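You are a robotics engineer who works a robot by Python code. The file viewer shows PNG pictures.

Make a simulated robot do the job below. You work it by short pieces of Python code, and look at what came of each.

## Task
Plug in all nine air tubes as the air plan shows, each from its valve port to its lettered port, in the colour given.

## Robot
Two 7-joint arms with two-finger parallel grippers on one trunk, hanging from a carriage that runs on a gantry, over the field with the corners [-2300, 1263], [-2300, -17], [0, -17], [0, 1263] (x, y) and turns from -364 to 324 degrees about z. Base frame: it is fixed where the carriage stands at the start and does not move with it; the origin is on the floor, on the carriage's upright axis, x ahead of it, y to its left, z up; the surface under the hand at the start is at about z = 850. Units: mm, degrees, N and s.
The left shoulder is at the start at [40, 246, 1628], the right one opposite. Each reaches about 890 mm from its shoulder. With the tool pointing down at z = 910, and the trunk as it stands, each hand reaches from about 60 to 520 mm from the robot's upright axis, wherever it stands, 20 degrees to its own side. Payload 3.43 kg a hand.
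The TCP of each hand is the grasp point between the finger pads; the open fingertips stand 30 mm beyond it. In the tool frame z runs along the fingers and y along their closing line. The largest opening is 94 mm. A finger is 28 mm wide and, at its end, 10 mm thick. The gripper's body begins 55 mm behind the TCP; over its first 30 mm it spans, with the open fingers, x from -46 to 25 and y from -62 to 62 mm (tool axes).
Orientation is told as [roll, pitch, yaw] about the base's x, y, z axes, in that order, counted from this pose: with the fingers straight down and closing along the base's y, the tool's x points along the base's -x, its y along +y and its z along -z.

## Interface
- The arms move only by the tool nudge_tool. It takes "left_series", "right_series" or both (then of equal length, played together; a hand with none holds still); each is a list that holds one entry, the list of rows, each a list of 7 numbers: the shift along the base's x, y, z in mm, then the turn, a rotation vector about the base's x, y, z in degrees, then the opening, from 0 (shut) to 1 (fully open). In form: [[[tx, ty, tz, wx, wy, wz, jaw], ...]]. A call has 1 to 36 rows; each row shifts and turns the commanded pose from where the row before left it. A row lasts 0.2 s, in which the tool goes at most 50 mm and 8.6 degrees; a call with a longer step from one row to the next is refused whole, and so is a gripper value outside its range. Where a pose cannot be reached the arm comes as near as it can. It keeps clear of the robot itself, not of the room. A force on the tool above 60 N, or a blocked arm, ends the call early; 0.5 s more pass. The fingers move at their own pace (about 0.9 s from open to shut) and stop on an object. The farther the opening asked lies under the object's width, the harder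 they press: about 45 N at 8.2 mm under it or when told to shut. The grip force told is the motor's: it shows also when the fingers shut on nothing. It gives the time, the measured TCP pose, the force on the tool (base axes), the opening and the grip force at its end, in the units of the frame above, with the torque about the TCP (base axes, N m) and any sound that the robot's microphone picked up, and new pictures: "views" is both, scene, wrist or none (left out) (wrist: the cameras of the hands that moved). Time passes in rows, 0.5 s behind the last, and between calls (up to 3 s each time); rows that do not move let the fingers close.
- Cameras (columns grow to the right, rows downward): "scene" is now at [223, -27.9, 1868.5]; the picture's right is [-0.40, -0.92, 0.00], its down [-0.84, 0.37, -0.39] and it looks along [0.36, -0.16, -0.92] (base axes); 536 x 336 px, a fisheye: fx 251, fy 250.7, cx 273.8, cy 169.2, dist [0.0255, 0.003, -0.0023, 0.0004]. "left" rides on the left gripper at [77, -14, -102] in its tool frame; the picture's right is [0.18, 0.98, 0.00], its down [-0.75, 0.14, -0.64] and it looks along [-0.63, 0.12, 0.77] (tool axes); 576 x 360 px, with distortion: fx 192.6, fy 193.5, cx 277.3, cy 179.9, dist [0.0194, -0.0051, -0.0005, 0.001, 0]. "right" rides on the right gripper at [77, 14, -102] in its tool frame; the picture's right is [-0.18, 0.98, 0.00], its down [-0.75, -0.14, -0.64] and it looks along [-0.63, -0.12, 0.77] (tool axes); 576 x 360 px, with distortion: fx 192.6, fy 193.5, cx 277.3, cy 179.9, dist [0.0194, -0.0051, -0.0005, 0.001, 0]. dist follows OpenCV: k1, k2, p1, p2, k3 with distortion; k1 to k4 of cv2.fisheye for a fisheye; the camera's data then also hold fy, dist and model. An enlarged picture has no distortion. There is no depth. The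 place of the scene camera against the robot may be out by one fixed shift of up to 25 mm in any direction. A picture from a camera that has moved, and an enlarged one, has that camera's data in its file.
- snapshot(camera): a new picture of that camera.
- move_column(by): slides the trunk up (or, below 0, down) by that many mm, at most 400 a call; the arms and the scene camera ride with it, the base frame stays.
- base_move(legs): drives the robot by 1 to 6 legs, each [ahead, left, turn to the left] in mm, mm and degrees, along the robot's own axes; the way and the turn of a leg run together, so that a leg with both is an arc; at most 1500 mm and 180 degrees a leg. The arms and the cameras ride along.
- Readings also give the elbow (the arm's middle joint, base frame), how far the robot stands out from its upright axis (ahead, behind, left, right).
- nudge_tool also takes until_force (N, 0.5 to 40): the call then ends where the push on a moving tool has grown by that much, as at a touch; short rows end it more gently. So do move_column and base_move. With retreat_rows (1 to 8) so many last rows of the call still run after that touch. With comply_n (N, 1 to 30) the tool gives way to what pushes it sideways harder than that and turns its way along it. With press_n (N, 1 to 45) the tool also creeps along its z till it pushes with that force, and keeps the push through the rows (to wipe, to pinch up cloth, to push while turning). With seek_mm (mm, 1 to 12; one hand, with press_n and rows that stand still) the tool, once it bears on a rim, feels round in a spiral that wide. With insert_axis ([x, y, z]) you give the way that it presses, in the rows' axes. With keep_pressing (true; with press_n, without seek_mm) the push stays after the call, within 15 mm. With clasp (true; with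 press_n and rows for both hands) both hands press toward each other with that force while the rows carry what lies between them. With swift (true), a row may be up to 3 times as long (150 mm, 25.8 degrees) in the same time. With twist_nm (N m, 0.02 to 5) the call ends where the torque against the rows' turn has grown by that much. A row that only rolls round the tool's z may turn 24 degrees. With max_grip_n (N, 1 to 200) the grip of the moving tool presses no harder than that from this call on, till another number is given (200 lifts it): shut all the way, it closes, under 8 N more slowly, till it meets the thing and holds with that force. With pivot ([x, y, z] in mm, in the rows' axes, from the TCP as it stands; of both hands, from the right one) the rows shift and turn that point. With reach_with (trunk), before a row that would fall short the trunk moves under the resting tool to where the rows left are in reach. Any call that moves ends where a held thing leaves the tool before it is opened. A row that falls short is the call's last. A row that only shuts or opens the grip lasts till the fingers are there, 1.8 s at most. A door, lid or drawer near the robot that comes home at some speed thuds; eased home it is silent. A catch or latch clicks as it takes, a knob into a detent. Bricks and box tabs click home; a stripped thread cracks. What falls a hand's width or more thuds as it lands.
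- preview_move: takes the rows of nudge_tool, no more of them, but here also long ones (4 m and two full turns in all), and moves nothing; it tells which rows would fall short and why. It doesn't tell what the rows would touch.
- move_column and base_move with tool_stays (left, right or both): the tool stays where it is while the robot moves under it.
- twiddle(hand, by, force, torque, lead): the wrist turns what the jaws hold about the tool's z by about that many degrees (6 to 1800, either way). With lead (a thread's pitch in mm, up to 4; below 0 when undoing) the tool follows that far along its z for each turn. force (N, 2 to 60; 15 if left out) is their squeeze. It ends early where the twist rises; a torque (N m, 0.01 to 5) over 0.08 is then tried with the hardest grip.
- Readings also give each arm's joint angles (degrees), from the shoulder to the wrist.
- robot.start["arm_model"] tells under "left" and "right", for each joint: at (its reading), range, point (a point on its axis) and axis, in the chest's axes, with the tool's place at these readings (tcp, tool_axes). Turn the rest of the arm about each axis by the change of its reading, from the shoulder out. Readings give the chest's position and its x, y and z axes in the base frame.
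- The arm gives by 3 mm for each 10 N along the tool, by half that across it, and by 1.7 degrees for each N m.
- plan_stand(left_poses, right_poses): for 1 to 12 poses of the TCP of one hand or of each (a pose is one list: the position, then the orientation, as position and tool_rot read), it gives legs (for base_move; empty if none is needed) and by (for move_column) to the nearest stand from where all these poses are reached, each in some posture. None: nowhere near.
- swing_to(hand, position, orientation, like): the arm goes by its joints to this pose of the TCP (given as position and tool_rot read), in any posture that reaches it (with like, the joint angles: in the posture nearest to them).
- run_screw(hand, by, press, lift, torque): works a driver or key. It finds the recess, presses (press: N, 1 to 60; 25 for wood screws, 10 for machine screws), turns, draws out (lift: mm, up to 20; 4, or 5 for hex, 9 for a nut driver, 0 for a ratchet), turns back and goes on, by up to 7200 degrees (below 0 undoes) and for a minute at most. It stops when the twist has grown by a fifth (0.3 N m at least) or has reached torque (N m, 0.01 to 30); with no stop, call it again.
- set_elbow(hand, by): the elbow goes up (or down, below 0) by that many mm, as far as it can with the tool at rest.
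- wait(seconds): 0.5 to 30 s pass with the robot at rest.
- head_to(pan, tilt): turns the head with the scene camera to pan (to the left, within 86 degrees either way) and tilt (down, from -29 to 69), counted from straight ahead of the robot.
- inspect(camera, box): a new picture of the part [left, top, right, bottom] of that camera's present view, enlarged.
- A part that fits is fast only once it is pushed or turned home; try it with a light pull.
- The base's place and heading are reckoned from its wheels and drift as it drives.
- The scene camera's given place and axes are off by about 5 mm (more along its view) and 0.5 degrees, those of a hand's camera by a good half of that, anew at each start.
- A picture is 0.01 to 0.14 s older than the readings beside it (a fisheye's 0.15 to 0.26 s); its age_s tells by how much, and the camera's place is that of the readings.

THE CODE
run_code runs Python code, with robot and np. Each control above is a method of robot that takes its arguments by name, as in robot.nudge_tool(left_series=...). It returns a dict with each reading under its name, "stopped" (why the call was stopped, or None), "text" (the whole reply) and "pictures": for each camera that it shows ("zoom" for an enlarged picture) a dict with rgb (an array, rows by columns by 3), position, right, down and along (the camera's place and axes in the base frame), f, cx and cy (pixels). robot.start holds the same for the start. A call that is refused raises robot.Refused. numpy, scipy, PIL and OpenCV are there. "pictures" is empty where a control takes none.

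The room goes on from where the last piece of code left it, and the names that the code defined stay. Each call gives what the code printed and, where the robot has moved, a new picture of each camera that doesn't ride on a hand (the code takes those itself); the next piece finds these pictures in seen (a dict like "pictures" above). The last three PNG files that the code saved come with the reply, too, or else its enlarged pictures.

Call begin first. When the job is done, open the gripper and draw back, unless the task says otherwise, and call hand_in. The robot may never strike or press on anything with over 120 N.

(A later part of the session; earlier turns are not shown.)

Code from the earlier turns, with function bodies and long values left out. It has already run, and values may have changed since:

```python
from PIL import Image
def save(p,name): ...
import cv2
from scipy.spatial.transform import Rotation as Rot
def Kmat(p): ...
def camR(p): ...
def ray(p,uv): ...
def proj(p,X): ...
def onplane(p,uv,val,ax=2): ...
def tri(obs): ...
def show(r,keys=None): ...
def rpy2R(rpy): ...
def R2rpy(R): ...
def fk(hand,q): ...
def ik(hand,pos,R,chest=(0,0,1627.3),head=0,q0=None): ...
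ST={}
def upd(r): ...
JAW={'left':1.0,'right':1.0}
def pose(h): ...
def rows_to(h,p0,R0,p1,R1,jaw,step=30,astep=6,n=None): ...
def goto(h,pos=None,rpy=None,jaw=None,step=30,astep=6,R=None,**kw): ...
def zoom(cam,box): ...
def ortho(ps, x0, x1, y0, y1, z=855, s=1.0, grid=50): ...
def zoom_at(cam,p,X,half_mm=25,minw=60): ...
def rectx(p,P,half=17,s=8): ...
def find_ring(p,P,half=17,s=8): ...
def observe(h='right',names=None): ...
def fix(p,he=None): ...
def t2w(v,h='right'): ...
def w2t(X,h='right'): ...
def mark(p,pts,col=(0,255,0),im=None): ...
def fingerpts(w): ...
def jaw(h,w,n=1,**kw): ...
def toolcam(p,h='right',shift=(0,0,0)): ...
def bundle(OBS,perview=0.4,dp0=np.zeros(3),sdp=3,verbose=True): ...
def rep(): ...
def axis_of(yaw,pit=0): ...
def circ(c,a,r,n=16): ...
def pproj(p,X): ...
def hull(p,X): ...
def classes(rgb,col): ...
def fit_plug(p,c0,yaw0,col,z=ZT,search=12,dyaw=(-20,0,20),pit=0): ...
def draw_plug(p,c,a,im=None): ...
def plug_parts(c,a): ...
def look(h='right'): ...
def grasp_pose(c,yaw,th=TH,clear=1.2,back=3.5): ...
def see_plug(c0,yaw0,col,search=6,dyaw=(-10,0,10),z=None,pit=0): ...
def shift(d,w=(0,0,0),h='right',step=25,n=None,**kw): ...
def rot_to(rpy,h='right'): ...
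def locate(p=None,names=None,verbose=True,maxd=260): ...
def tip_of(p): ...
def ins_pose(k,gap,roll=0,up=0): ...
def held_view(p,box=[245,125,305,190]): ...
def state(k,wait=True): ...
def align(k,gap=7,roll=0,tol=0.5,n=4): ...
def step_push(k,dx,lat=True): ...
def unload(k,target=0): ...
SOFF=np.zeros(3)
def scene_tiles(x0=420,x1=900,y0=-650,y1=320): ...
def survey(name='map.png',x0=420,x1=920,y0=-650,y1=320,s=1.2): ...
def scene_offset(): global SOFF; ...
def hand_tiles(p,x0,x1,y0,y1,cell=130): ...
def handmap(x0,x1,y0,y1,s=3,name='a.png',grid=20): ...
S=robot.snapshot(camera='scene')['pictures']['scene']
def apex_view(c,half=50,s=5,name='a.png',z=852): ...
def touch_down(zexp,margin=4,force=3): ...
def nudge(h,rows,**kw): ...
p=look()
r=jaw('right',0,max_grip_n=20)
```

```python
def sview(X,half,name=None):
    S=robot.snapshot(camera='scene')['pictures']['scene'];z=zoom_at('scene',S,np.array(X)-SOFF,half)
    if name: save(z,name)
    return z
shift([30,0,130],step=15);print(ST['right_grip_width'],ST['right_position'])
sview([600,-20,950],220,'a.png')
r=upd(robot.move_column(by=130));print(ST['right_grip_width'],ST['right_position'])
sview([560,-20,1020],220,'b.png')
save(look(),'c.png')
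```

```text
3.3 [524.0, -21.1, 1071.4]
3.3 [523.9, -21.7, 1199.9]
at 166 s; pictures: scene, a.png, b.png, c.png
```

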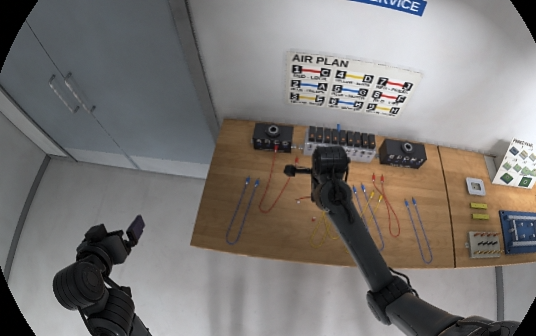

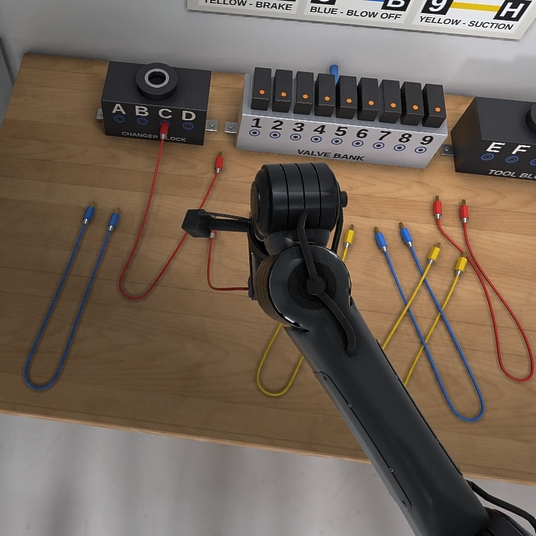

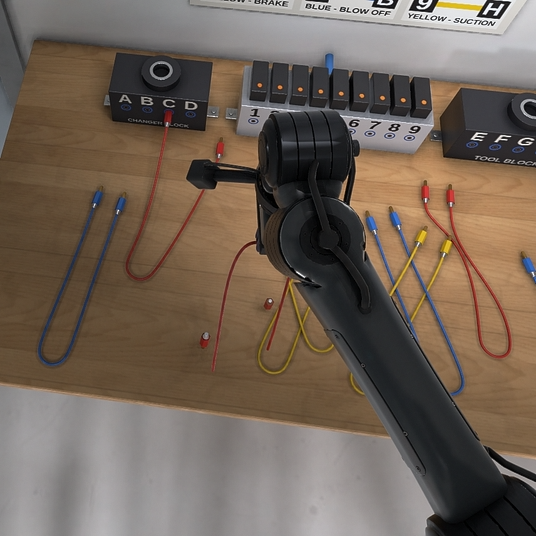

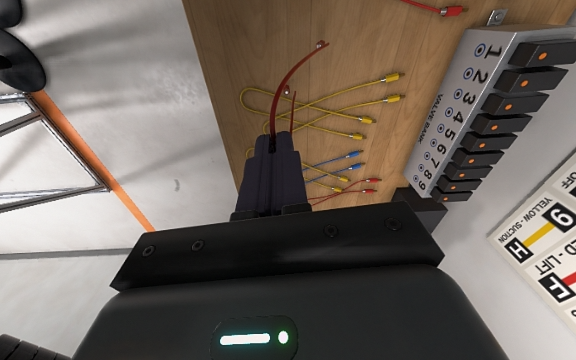

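```python
upd(robot.wait(seconds=4))
zs=sview([540,-20,920],130,'a.png')
zh=zoom('right',[250,20,370,130]);save(zh,'b.png');print(ST['right_contact_force'],ST['right_grip_width'])
```

```text
[-0.2, 0.1, -0.9] 3.3
at 174 s; pictures: scene, a.png, b.png
```

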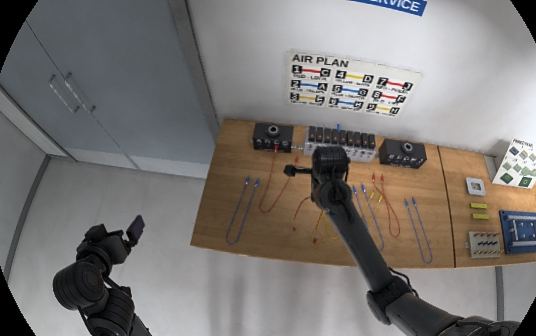

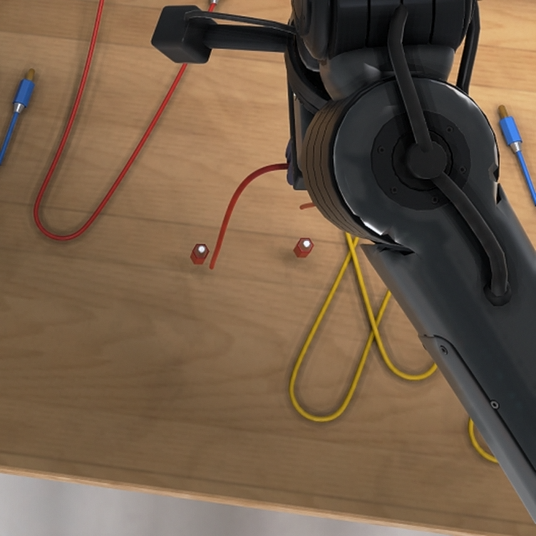

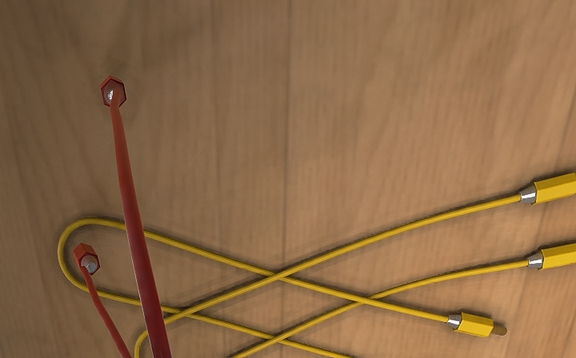

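```python
upd(robot.wait(seconds=20))
ims=[]
for i in range(3):
    upd(robot.wait(seconds=0.5));zh=fix(zoom('right',[240,20,360,130]));ims.append(cv2.resize(zh['rgb'],None,fx=0.7,fy=0.7))
Image.fromarray(np.hstack(ims)).save('b.png');print(ST['right_contact_force'],ST['right_grip_width'])
zs=sview([540,-20,920],130,'a.png');zs=dict(zs);zs['position']=zs['position']+SOFF
```

```text
[0.4, -0.3, -0.1] 3.3
at 200 s; pictures: scene, b.png, a.png
```

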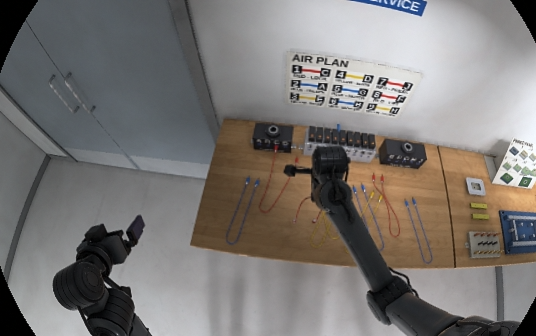

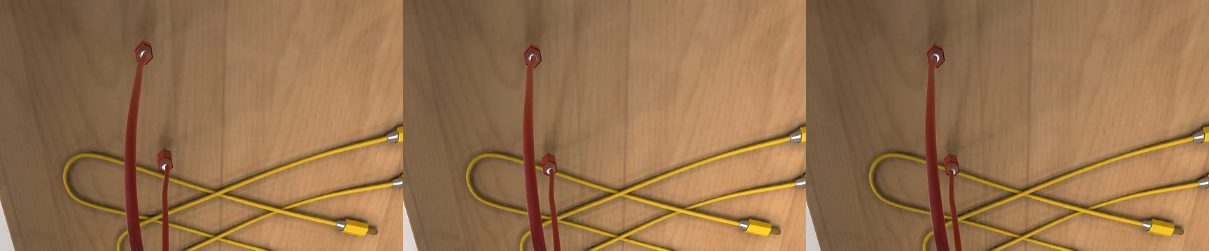

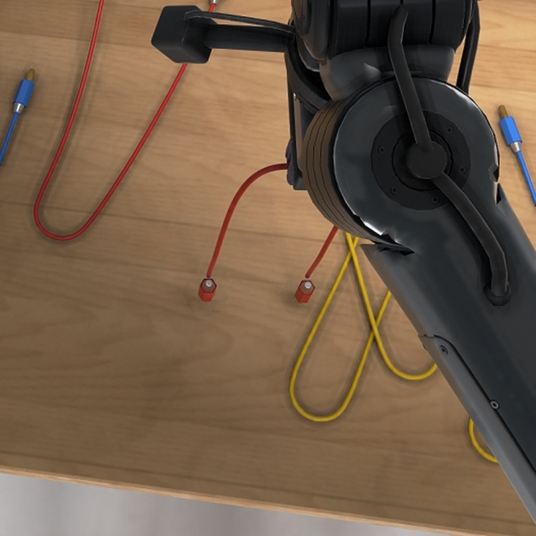

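```python
print(tri([(zs,(207,286)),(zh,(187,81))]),tri([(zs,(305,287)),(zh,(208,240))]))
def smooth(d,w=(0,0,0),T=5,h='right',**kw):
    n=int(round(T/0.2));t=np.linspace(0,1,n+1);s=np.diff(10*t**3-15*t**4+6*t**5)
    rows=[[*map(float,np.array(d)*q),*map(float,np.array(w)*q),JAW[h]] for q in s]
    return nudge(h,rows,**kw)
P0,R0_=pose('right');tgt=np.array([640,-690,1175.])
print(robot.preview_move(right_series=[rows_to('right',P0,R0_,tgt,rpy2R([0,0,-90]),0)])['text'][-600:])
for hd in (22,30,35):
  for cz in (1624,1560,1480): print(hd,cz,ik('right',tgt,rpy2R([0,0,-90]),(0,0,cz),hd,ST['right_joint angles'])[:2],ik('right',[410,-700,881],rpy2R([0,0,-90]),(0,0,cz),hd,ST['right_joint angles'])[1])
Image.fromarray(np.zeros((8,8,3),np.uint8)).save('a.png')
```

```text
(array([515.57,  20.55, 911.72]), array([0.85, 0.85])) (array([521.14, -54.59, 922.53]), array([2.58, 2.58]))
right hand would fall short: row 22, 23 (row 22: the arm is stretched; short by 23.0 mm and 0.0 degrees; the last pose is in reach with the trunk moved by -200.0 mm; with reach_with the robot looks for a place from which the rows are in reach)
22 1624 (array([ 40.93,  54.59,  43.24,  10.23,   0.05, -70.78,  46.92]), np.float64(36.47951144337871)) 78.75111138163294
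22 1560 (array([ 47.7 ,  57.8 ,  37.61,  10.23,   0.05, -77.31,  46.92]), np.float64(19.253978705774642)) 38.13793965167611
22 1480 (array([ 58.19,  61.28,  28.55,  10.28,   0.03, -85.16,  46.94]), np.float64(4.427719966708518)) 0.013471003964719987
30 1624 (array([ 26.54,  60.57,  60.18,  10.22,   0.04, -71.14,  44.1 ]), np.float64(31.42626502094541)) 81.52141962134591
30 1560 (array([ 32.34,  64.76,  55.03,  10.23,   0.05, -77.72,  44.1 ]), np.float64(14.112313050943873)) 41.04079257326356
30 1480 (array([ 37.07,  67.46,  50.7 ,  16.24,  -0.86, -88.43,  44.91]), np.float64(0.032804539141012466)) 0.022240837289615928
35 1624 (array([ 14.64,  62.96,  73.68,  10.23,   0.05, -71.17,  42.3 ]), np.float64(30.95911285421456)) 85.52341469982096
35 1560 (array([ 18.32,  67.69,  70.32,  10.23,   0.05, -77.76,  42.3 ]), np.float64(13.636851269832269)) 45.231974316591334
35 1480 (array([ 20.95,  70.01,  67.84,  17.8 ,   0.61, -89.17,  41.8 ]), np.float64(0.024838682452272758)) 0.51826104595187
at 204 s; pictures: scene, a.png
```

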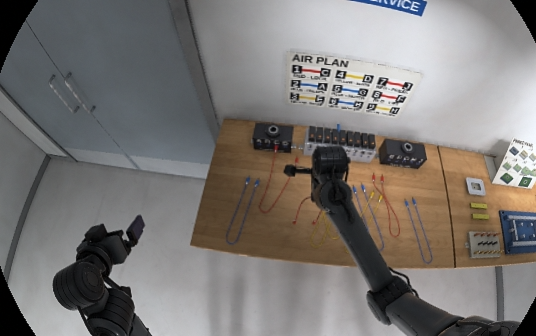

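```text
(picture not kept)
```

```python
smooth([0,0,10],T=1.6)
smooth([40,-580,0],[0,0,0],T=7.2);show(ST,['right_p','right_t','right_j','right_g'])
P0,R0_=pose('right')
Rl=Rot.from_euler('y',-32,degrees=True).as_matrix()@rpy2R([0,0,-90])
w=Rot.from_matrix(Rl@R0_.T).as_rotvec(degrees=True)
smooth([40,-70,-8],w,T=5);show(ST,['right_p','right_t','right_j','right_g'])
r=upd(robot.move_column(by=-120,tool_stays='right'));show(ST,['right_p','right_t','right_j','right_g','chest p'])
r=upd(robot.head_to(pan=-60,tilt=55))
upd(robot.wait(seconds=10))
sview([620,-620,950],200,'a.png');save(look(),'b.png')
```

```text
stopped None; right_position [563.6, -601.1, 1210.9]; right_tool_rot [-0.1, 0.0, -83.8]; right_grip_width 3.3; right_joint angles [16.5, 32.3, 56.2, 64.4, 14.9, -100.6, 30.1]; 
stopped None; right_position [603.3, -672.0, 1202.0]; right_tool_rot [32.0, 0.2, -90.0]; right_grip_width 3.3; right_joint angles [31.8, 32.5, 88.6, 56.4, 5.1, -77.0, 15.8]; 
stopped None; right_position [603.5, -670.4, 1203.0]; right_tool_rot [32.0, 0.2, -90.0]; right_grip_width 3.3; right_joint angles [33.9, 33.8, 78.8, 70.5, 10.9, -92.7, 18.6]; chest position [-1.0, 0.2, 1505.7];
at 236 s; pictures: scene, a.png, b.png
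```

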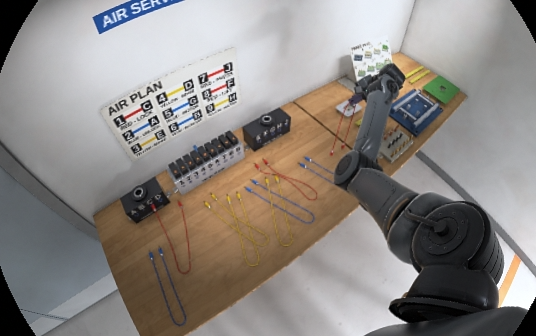

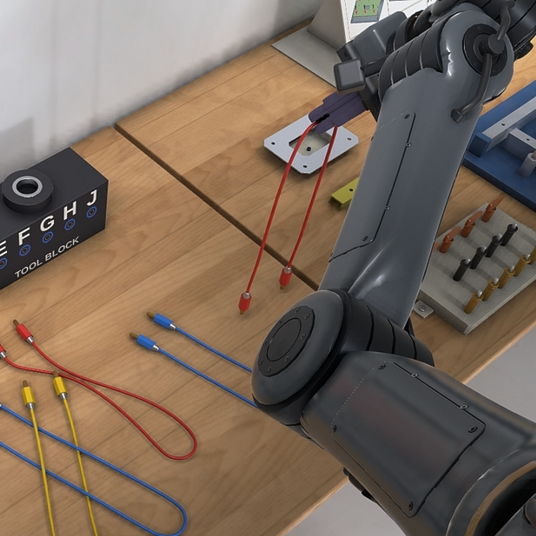

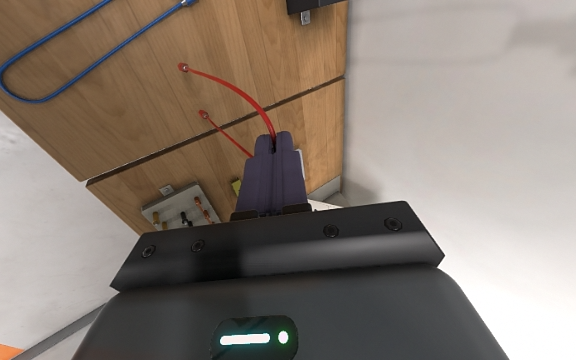

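```python
smooth([105,0,-20],T=5);show(ST,['right_p','right_t','right_j','right_g'])
upd(robot.wait(seconds=8))
smooth([0,0,-16],T=2)
upd(robot.wait(seconds=1))
sview([700,-660,900],130,'a.png')
smooth([-45,0,-16],T=2.4)
sview([700,-660,900],130,'b.png')
smooth([-70,0,-35],T=2.4);show(ST,['right_p','right_t','right_j','right_g'])
sview([680,-660,900],150,'c.png')
```

```text
stopped None; right_position [707.7, -670.6, 1183.8]; right_tool_rot [32.0, 0.2, -90.0]; right_grip_width 3.3; right_joint angles [45.1, 45.3, 69.1, 37.7, 9.8, -73.2, 24.6]; 
stopped None; right_position [593.4, -670.7, 1116.2]; right_tool_rot [32.0, 0.2, -90.0]; right_grip_width 3.3; right_joint angles [32.1, 31.2, 86.9, 63.5, 7.6, -82.9, 14.7];
at 259 s; pictures: scene, a.png, b.png, c.png
```

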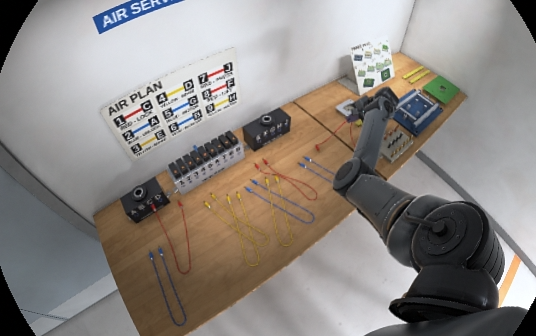

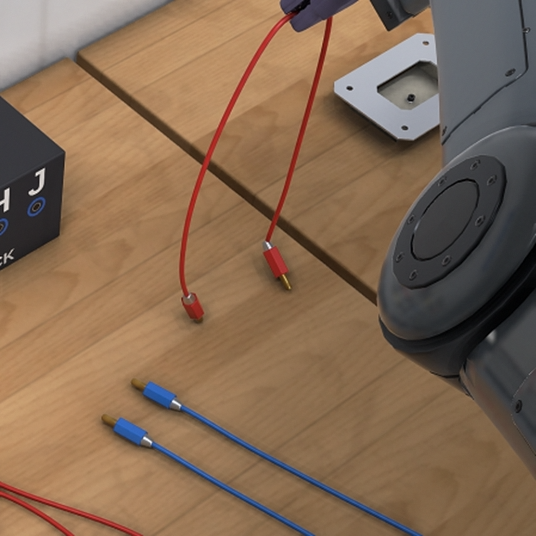

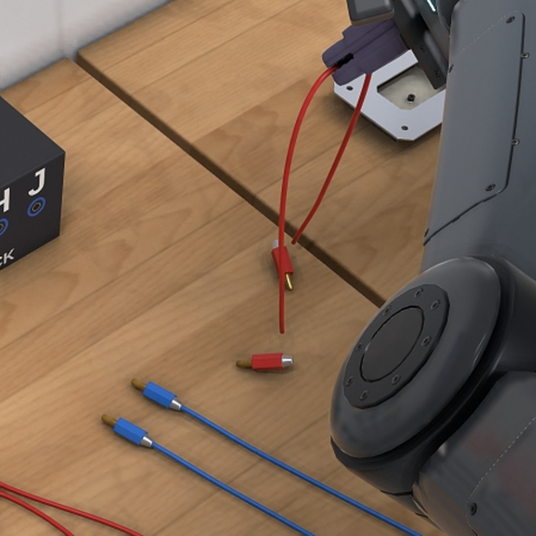

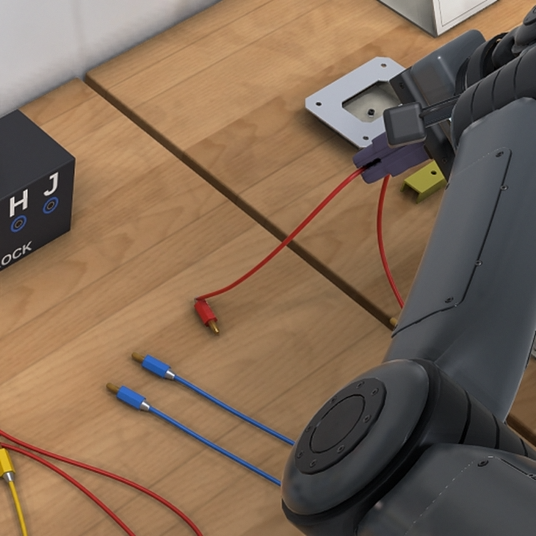

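```python
upd(robot.wait(seconds=4))
sview([680,-660,900],150,'a.png');save(zoom('right',[120,0,420,190]),'b.png')
```

```text
at 263 s; pictures: scene, a.png, b.png
```

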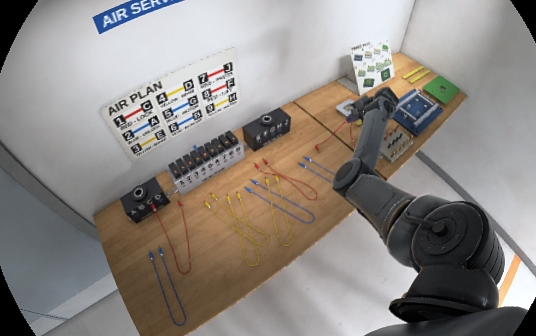

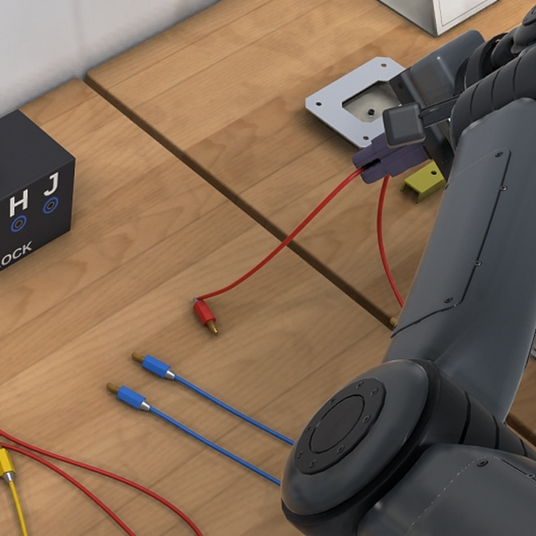

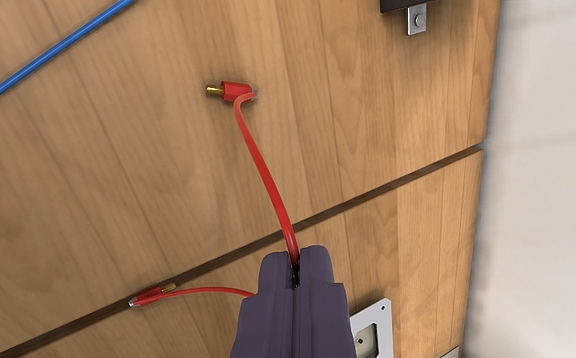

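```python
smooth([20,10,85],T=6);upd(robot.wait(seconds=6))
sview([640,-660,900],150,'a.png');save(zoom('right',[120,0,420,190]),'b.png');show(ST,['right_p','right_t','right_j','right_g'])
```

```text
stopped None; right_position [614.2, -660.9, 1200.4]; right_tool_rot [32.0, 0.2, -90.0]; right_grip_width 3.3; right_joint angles [34.3, 32.7, 77.5, 70.6, 11.2, -92.0, 19.4];
at 277 s; pictures: scene, a.png, b.png
```

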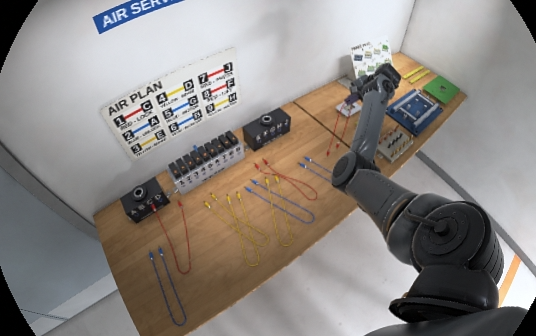

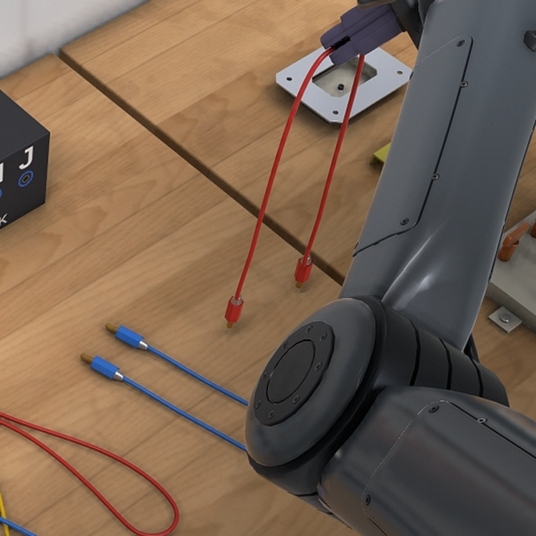

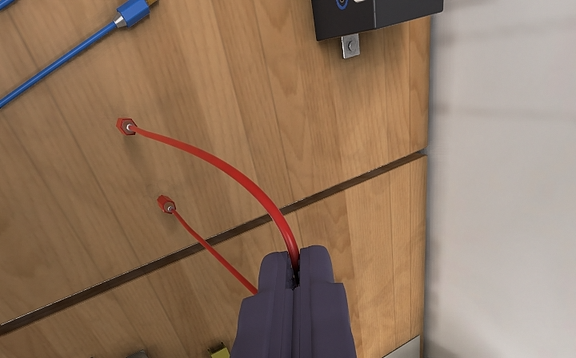

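```python
zs=dict(sview([640,-660,900],150));zs['position']=zs['position']+SOFF;zh=fix(zoom('right',[120,0,420,190]))
print(tri([(zs,(234,311)),(zh,(125,126))]),tri([(zs,(303,272)),(zh,(166,203))]))
def path_rows(pts,jawv,w=None):
    pts=np.array(pts,float);d=np.diff(pts,axis=0)
    w=np.zeros_like(d) if w is None else np.array(w,float)
    return [[*map(float,a),*map(float,b),float(jawv)] for a,b in zip(d,w)]
smooth([128,5,8],T=6);show(ST,['right_p','right_t','right_j','right_g']);upd(robot.wait(seconds=10))
sview([730,-660,900],130,'a.png')
```

```text
(array([ 630.13, -621.19,  887.71]), array([1.99, 1.99])) (array([ 627.43, -694.49,  898.08]), array([10.8, 10.8]))
stopped None; right_position [743.2, -655.6, 1208.3]; right_tool_rot [32.0, 0.2, -90.0]; right_grip_width 3.3; right_joint angles [50.0, 47.4, 61.7, 32.6, 6.9, -71.7, 31.9];
at 297 s; pictures: scene, a.png
```

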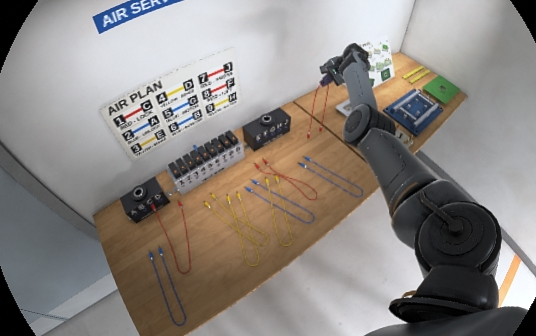

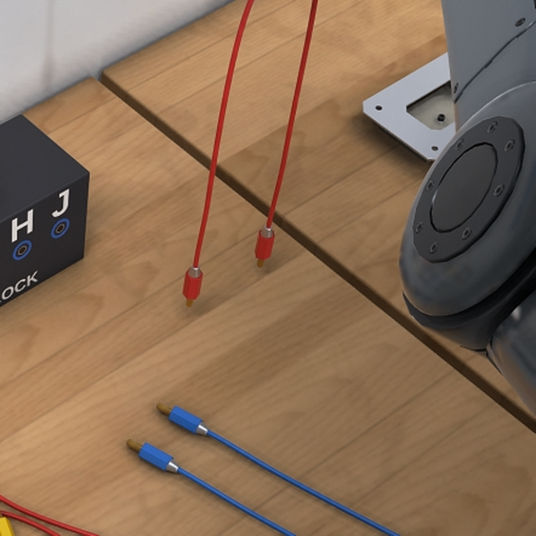

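```python
from scipy.interpolate import PchipInterpolator
ARC=np.array([(0,0),(-25,-7),(-50,-18),(-75,-33),(-100,-45),(-150,-67),(-200,-97),(-250,-142),(-290,-197),(-315,-257),(-325,-300)],float)
def arc_rows(i0,i1,step=6,dirv=(1,0),lean=0):
    s=np.r_[0,np.cumsum(np.linalg.norm(np.diff(ARC,axis=0),axis=1))];f=PchipInterpolator(s,ARC)
    n=int(min(36,np.ceil((s[i1]-s[i0])/step)));t=np.linspace(0,1,n+1);t=0.5*t+0.5*(3*t**2-2*t**3)
    q=f(s[i0]+(s[i1]-s[i0])*t);pts=np.c_[q[:,0]*dirv[0],q[:,0]*dirv[1],q[:,1]]
    return path_rows(pts,0,[[0,lean/n,0]]*n)
smooth([0,0,-16],T=2.4);upd(robot.wait(seconds=2))
nudge('right',arc_rows(0,4,step=4));upd(robot.wait(seconds=1))
sview([700,-660,900],130,'a.png');show(ST,['right_p','right_t','right_j','right_g'])
```

```text
stopped None; right_position [640.4, -656.5, 1147.4]; right_tool_rot [32.0, 0.2, -90.0]; right_grip_width 3.3; right_joint angles [34.8, 32.9, 79.4, 60.9, 5.7, -82.3, 23.1];
at 309 s; pictures: scene, a.png
```

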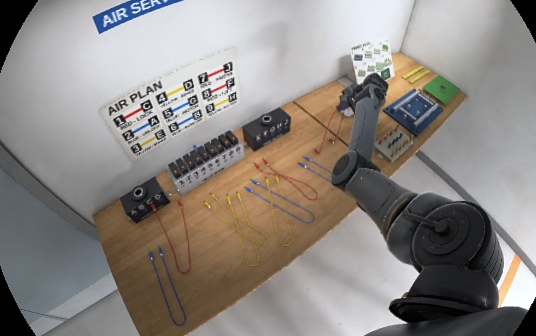

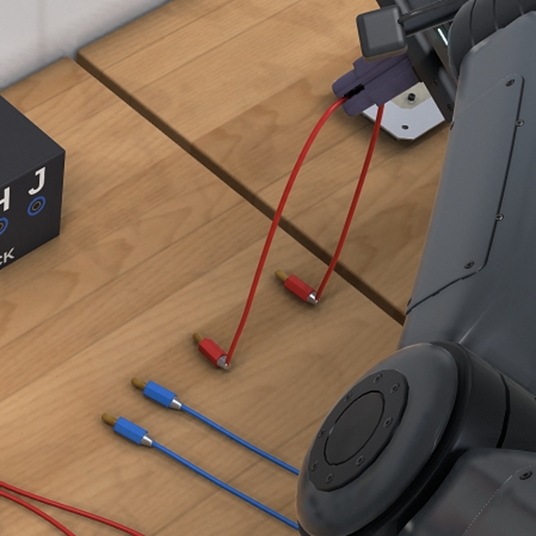

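```python
nudge('right',arc_rows(4,7,step=7,dirv=(1,0.08),lean=10));show(ST,['right_p','right_t','right_j'])
r=upd(robot.move_column(by=-50))
P0,R0_=pose('right');Rl=rpy2R([0,0,-90]);w=Rot.from_matrix(Rl@R0_.T).as_rotvec(degrees=True)
r=upd(robot.move_column(by=-30,tool_stays='right'))
P0,R0_=pose('right');print(P0)
smooth(np.array([440,-675,935])-P0,w,T=5);show(ST,['right_p','right_t','right_j'])
sview([560,-660,860],200,'a.png');save(look(),'b.png')
```

```text
stopped None; right_position [492.2, -667.6, 1051.3]; right_tool_rot [22.0, 0.3, -90.1]; right_joint angles [20.4, 24.9, 91.5, 70.6, 4.3, -87.2, 15.9]; 
[ 491.9 -666.8 1001.6]
stopped None; right_position [439.8, -676.0, 935.9]; right_tool_rot [0.3, 0.2, -90.0]; right_joint angles [6.9, 29.2, 76.4, 61.3, 10.4, -91.3, 24.2];
at 322 s; pictures: scene, a.png, b.png
```

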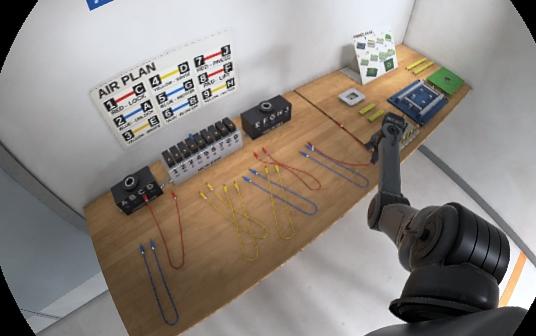

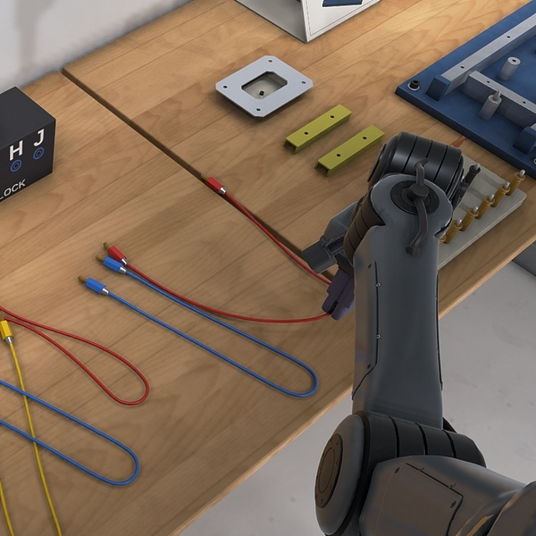

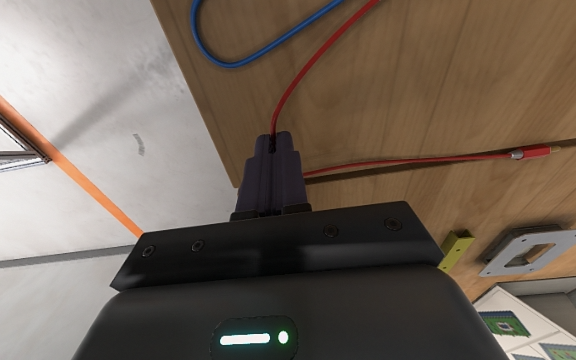

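```python
shift([0,0,-50],step=8)
r=jaw('right',8);r=jaw('right',22,max_grip_n=200);upd(robot.wait(seconds=2))
shift([0,0,70],step=15)
r=goto('right',[480,-500,1050],[0,-15,-40]);
survey('a.png',x0=330,x1=920,y0=-850,y1=-250,s=1.4)
```

```text
at 332 s; pictures: scene, a.png
```

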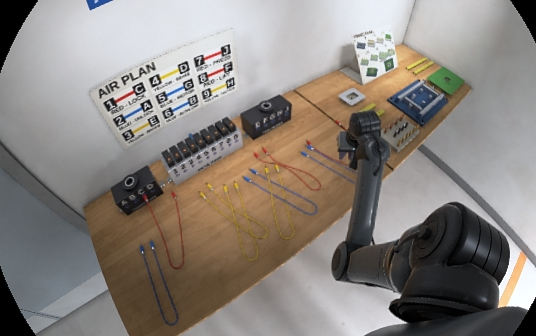

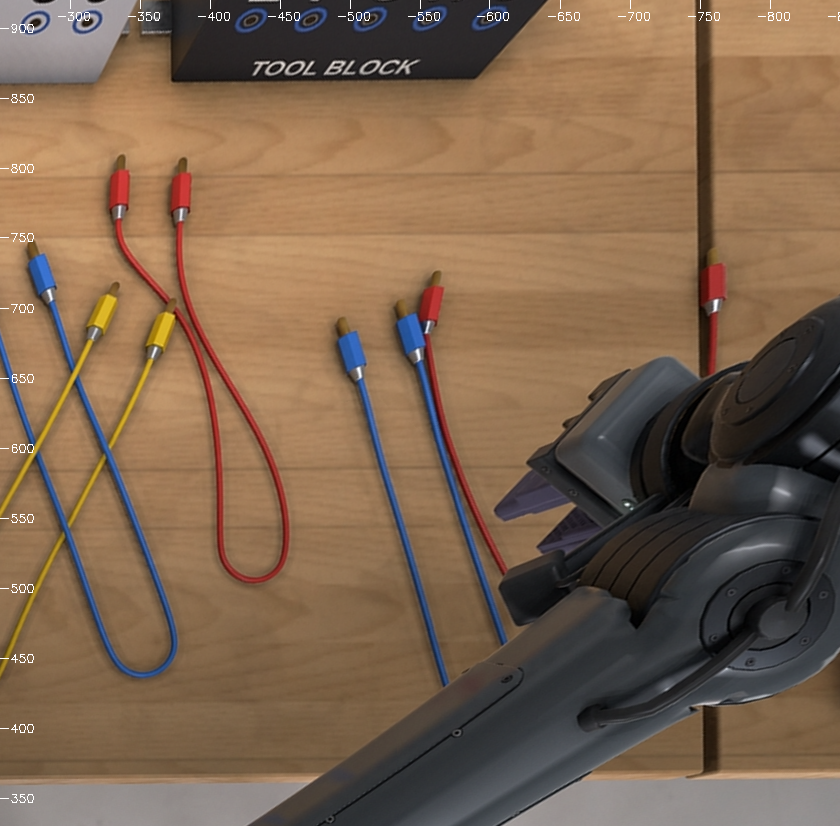

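```python
r=goto('right',[560,-200,1080],[0,-20,0]);show(ST,['right_p','right_j'])
r=upd(robot.move_column(by=100))
survey('a.png',x0=330,x1=920,y0=-850,y1=-250,s=1.4)
sview([650,-755,856],100,'b.png')
```

```text
>> ["right hand out of reach, approached as far as the arm can: row 1 (row 1: the arm would meet the robot's body; "]
stopped None; right_position [482.0, -500.8, 1050.4]; right_joint angles [10.9, 3.7, 72.6, 110.4, -28.9, -103.8, 16.5];
at 334 s; pictures: scene, a.png, b.png
```

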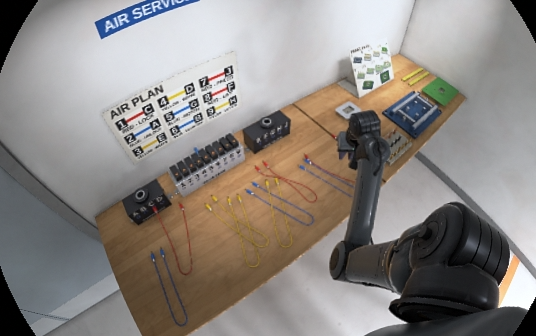

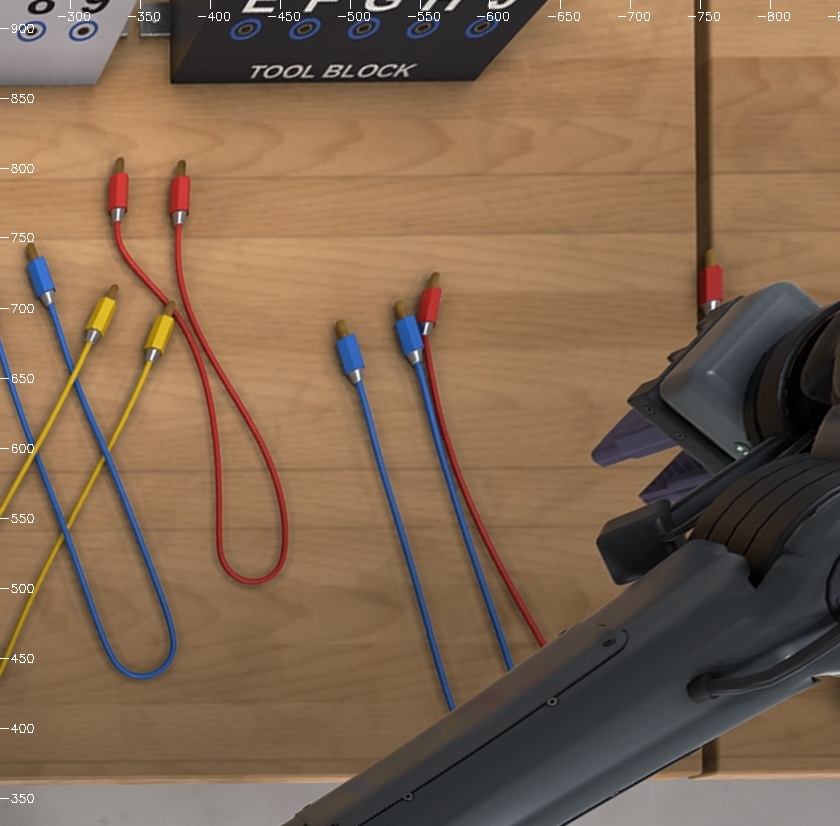

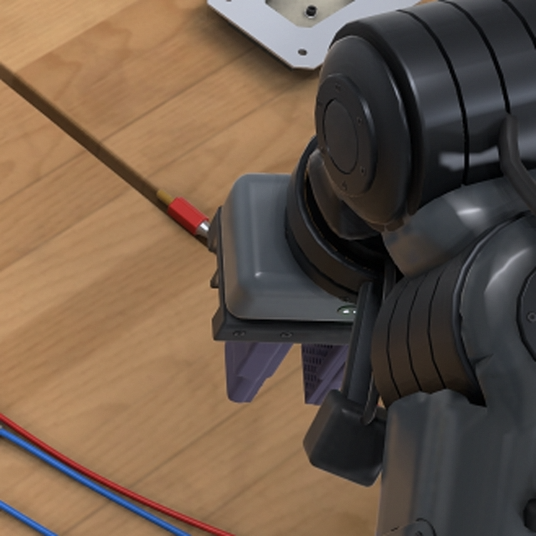

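```python
shift([30,0,-120]);show(ST,['right_p','right_j'])
r=goto('right',[600,-150,1020],[0,-20,0]);show(ST,['right_p','right_j'])
survey('a.png',x0=330,x1=920,y0=-850,y1=-250,s=1.4)
sview([620,-755,856],130,'b.png')
```

```text
stopped None; right_position [511.7, -501.5, 1030.5]; right_joint angles [0.6, 7.7, 61.8, 92.2, -24.4, -83.5, 26.0]; 
stopped None; right_position [598.7, -151.4, 1020.6]; right_joint angles [1.3, 9.4, 10.6, 93.8, -19.9, -76.7, 33.7];
at 338 s; pictures: scene, a.png, b.png
```

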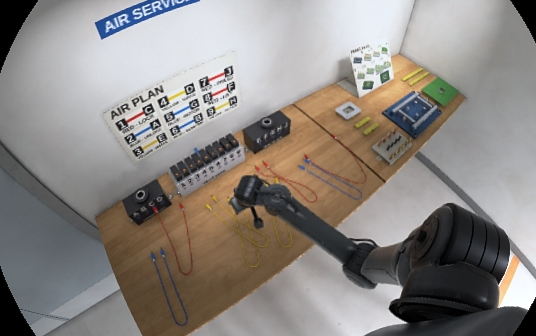

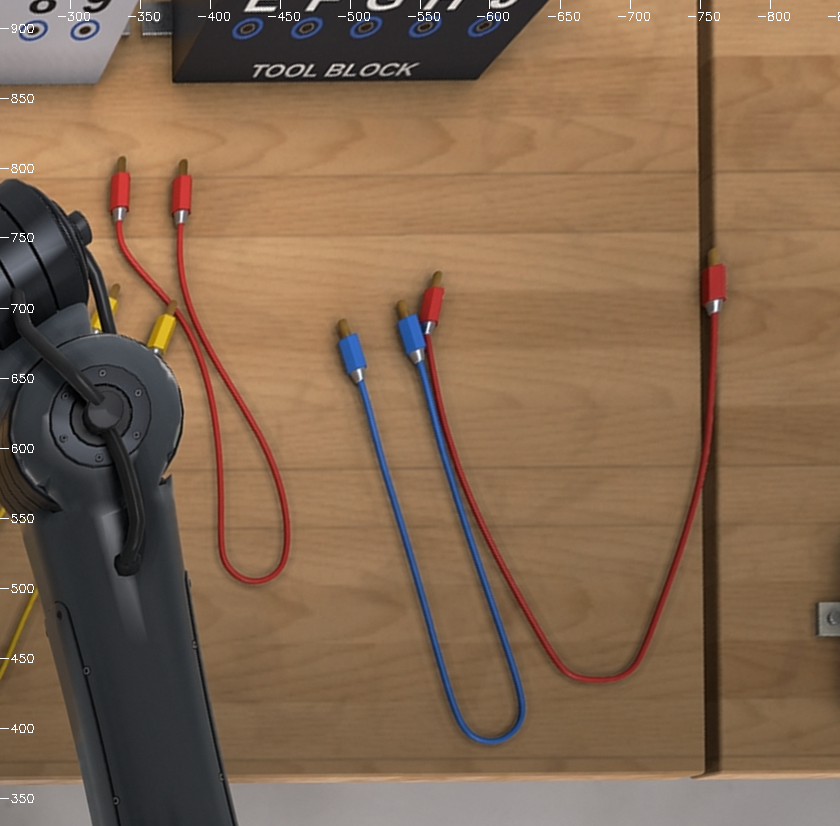

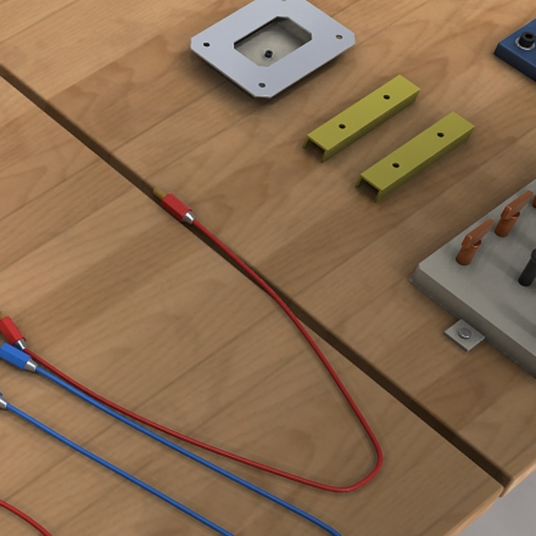

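```python
r=goto('right',[640,-130,1000],[0,5,0],jaw=1.0);show(ST,['right_p','right_j'])
handmap(420,720,-220,-20,s=3.2,name='a.png')
r=goto('right',[640,-300,1000],[0,5,0]);show(ST,['right_p','right_j'])
handmap(420,760,-420,-190,s=2.8,name='b.png')
```

```text
stopped None; right_position [641.0, -130.4, 1000.4]; right_joint angles [25.2, 6.6, 17.1, 61.8, -22.3, -92.9, 26.7]; 
stopped None; right_position [637.4, -298.9, 1000.1]; right_joint angles [21.7, 15.2, 33.6, 61.4, -28.2, -92.7, 14.4];
at 342 s; pictures: scene, a.png, b.png
```

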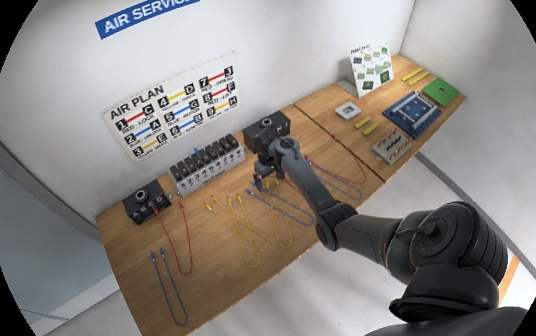

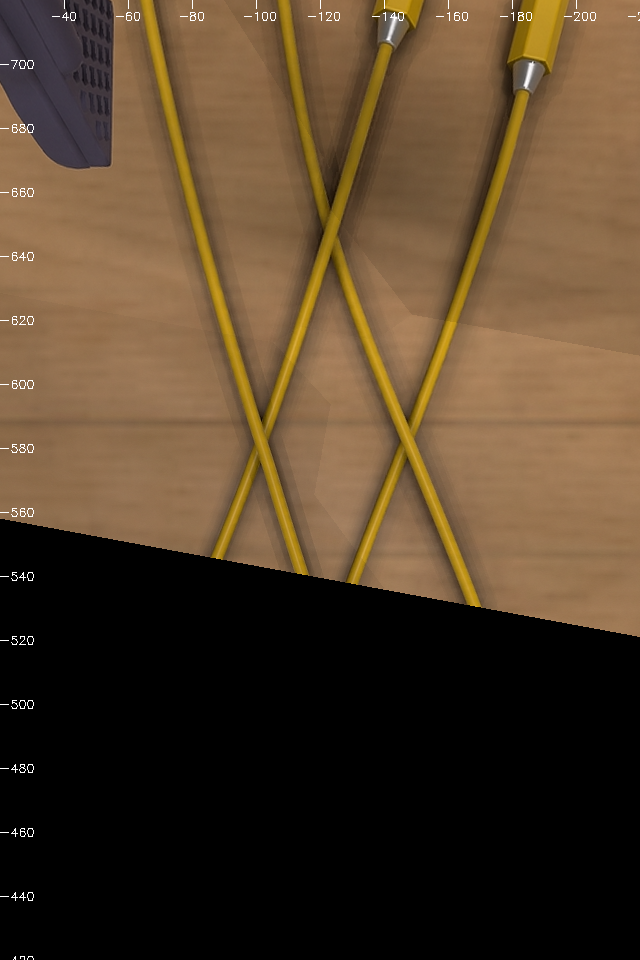

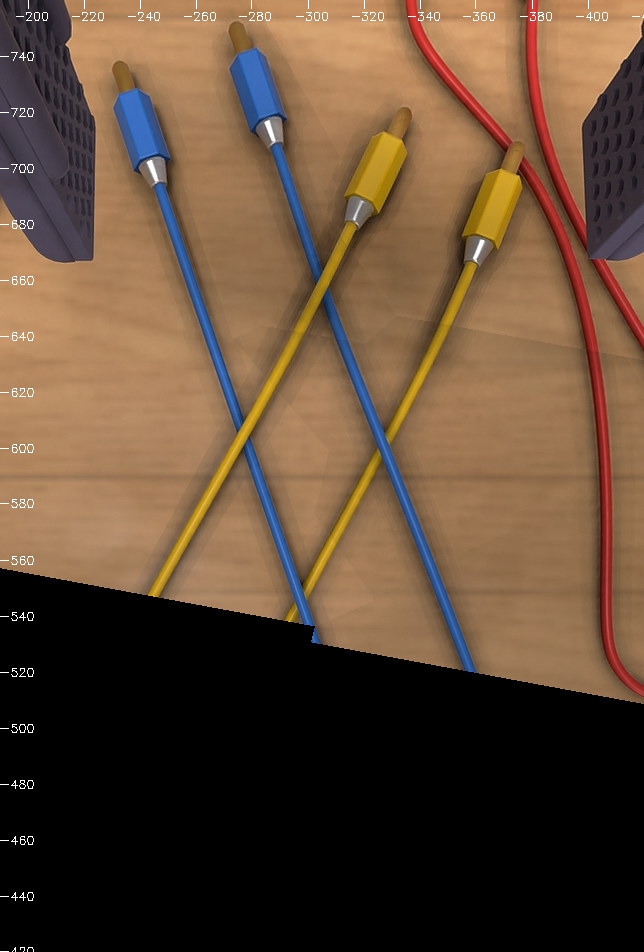

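```python
r=goto('right',[480,-60,940],[0,0,-20],jaw=20/94);show(ST,['right_p','right_j'])
apex_view([470,-80],half=60,s=5,name='a.png')
```

```text
stopped None; right_position [482.9, -56.2, 940.0]; right_joint angles [-1.1, 0.3, 0.0, 87.1, -6.4, -85.8, 49.4]; 
tcp [483.15 -56.87 938.86]
at 344 s; pictures: scene, a.png
```

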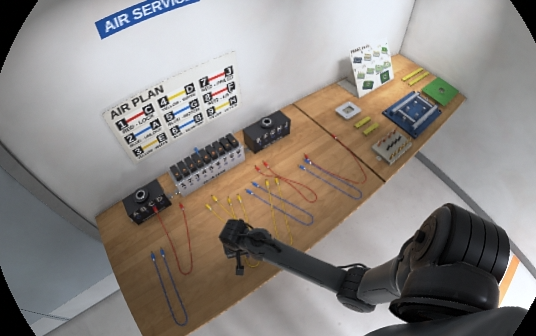

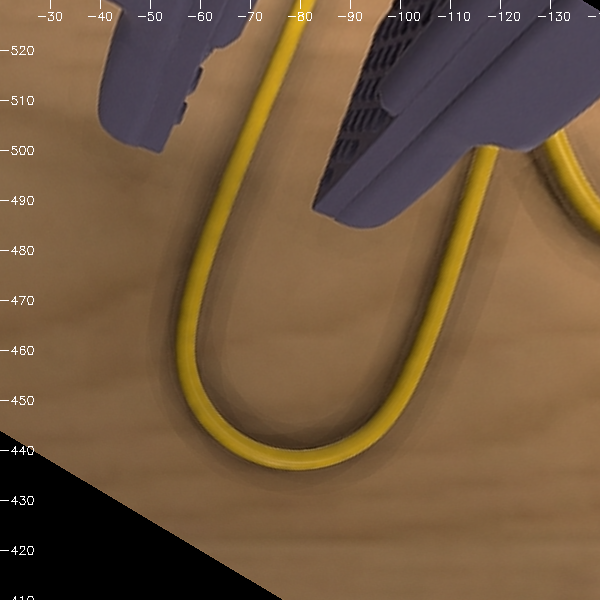

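```python
def grab_tube(xy,yaw,grip=20,th=0,op=20):
    P=np.array([xy[0],xy[1],905.]);R=rpy2R([0,-th,yaw])
    goto('right',P,R=R,jaw=op/94,step=15);p=look();shift([P[0]-p['tcp'][0],P[1]-p['tcp'][1],0])
    touch_down(880)
    r=jaw('right',0,max_grip_n=grip);shift([0,0,4]);print('grip',ST['right_grip_width'],ST['right_finger_force'],ST['right_position'])
grab_tube([492,-65],-20)
smooth([-140,45,6],T=5);show(ST,['right_p','right_j','right_g','right_c'])
r=upd(robot.head_to(pan=-30,tilt=62))
survey('a.png',x0=250,x1=880,y0=-450,y1=300,s=1.2)
```

```text
>> ['stopped in row 9']
grip 3.3 20.7 [491.3, -65.1, 884.3]
stopped None; right_position [352.2, -21.0, 890.6]; right_contact_force [0.1, 0.0, 0.0]; right_grip_width 3.3; right_joint angles [-13.8, 4.0, -17.2, 92.1, 1.0, -78.0, 59.6];
at 357 s; pictures: scene, a.png
```

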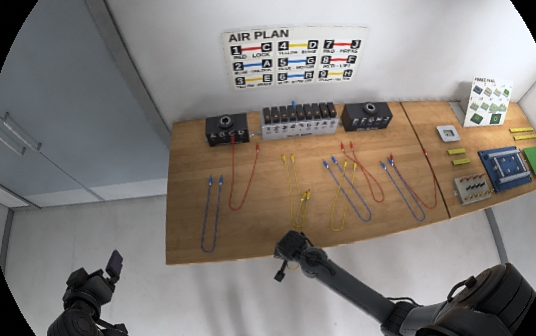

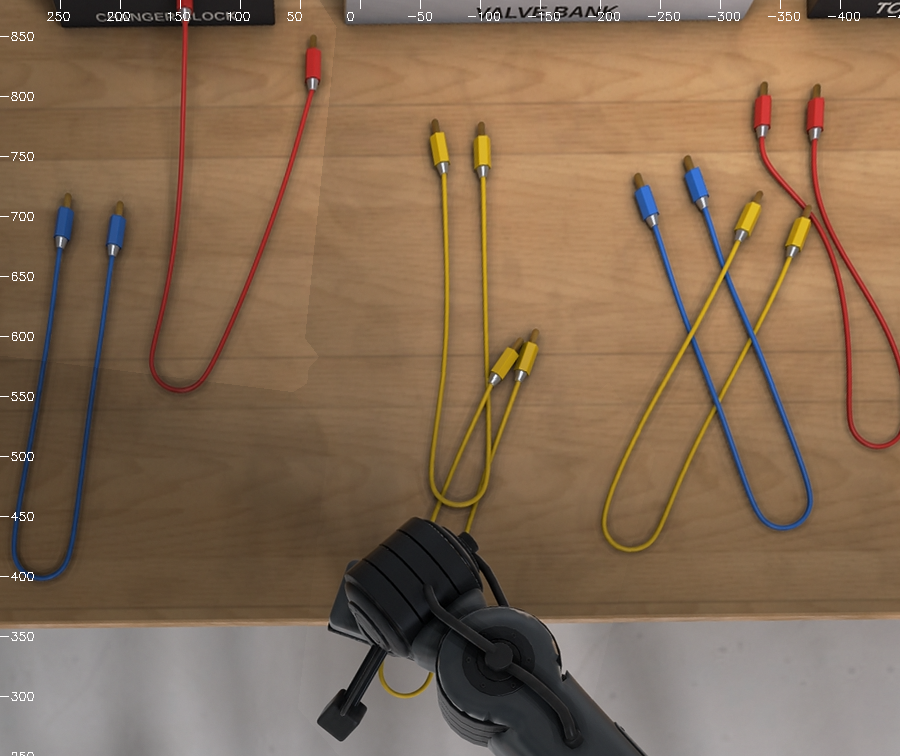

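```python
smooth([-30,25,90],T=4);show(ST,['right_p','right_j','right_g','right_c'])
upd(robot.wait(seconds=1))
sview([520,-90,880],150,'a.png');save(zoom('right',[150,60,400,215]),'b.png')
```

```text
stopped None; right_position [321.2, 3.2, 977.7]; right_contact_force [0.1, -0.4, 0.4]; right_grip_width 3.3; right_joint angles [-15.9, 8.0, -25.9, 109.1, 5.3, -91.6, 64.6];
at 363 s; pictures: scene, a.png, b.png
```

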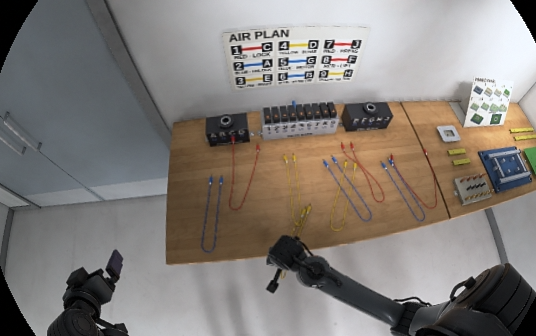

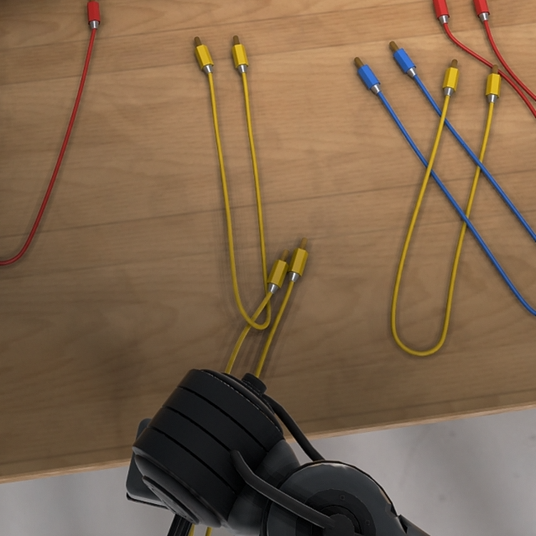

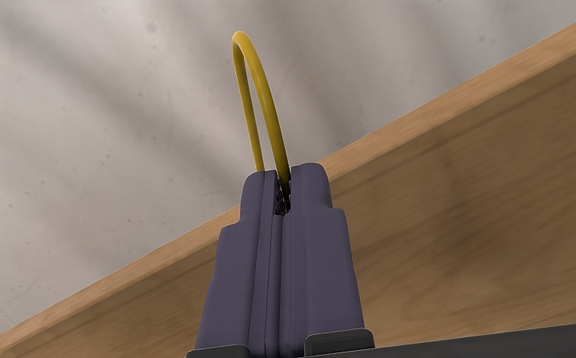

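```python
smooth([90,-30,20],T=3)
r=upd(robot.move_column(by=100));show(ST,['right_p','right_j','right_g','chest p'])
upd(robot.wait(seconds=1))
sview([500,-90,880],130,'a.png')
smooth([30,0,45],T=3);upd(robot.wait(seconds=2));show(ST,['right_p','right_j','right_g','chest p'])
sview([500,-90,880],130,'b.png');save(zoom('right',[150,0,400,155]),'c.png')
```

```text
stopped None; right_position [411.9, -26.5, 1100.3]; right_grip_width 3.3; right_joint angles [-9.6, 1.4, -9.7, 105.4, -1.9, -96.0, 54.6]; chest position [0.2, -0.7, 1624.0]; 
stopped None; right_position [442.1, -26.7, 1146.0]; right_grip_width 3.3; right_joint angles [-4.8, 0.1, -7.1, 107.9, -1.9, -103.5, 51.8]; chest position [0.2, -0.7, 1624.0];
at 375 s; pictures: scene, a.png, b.png, c.png
```

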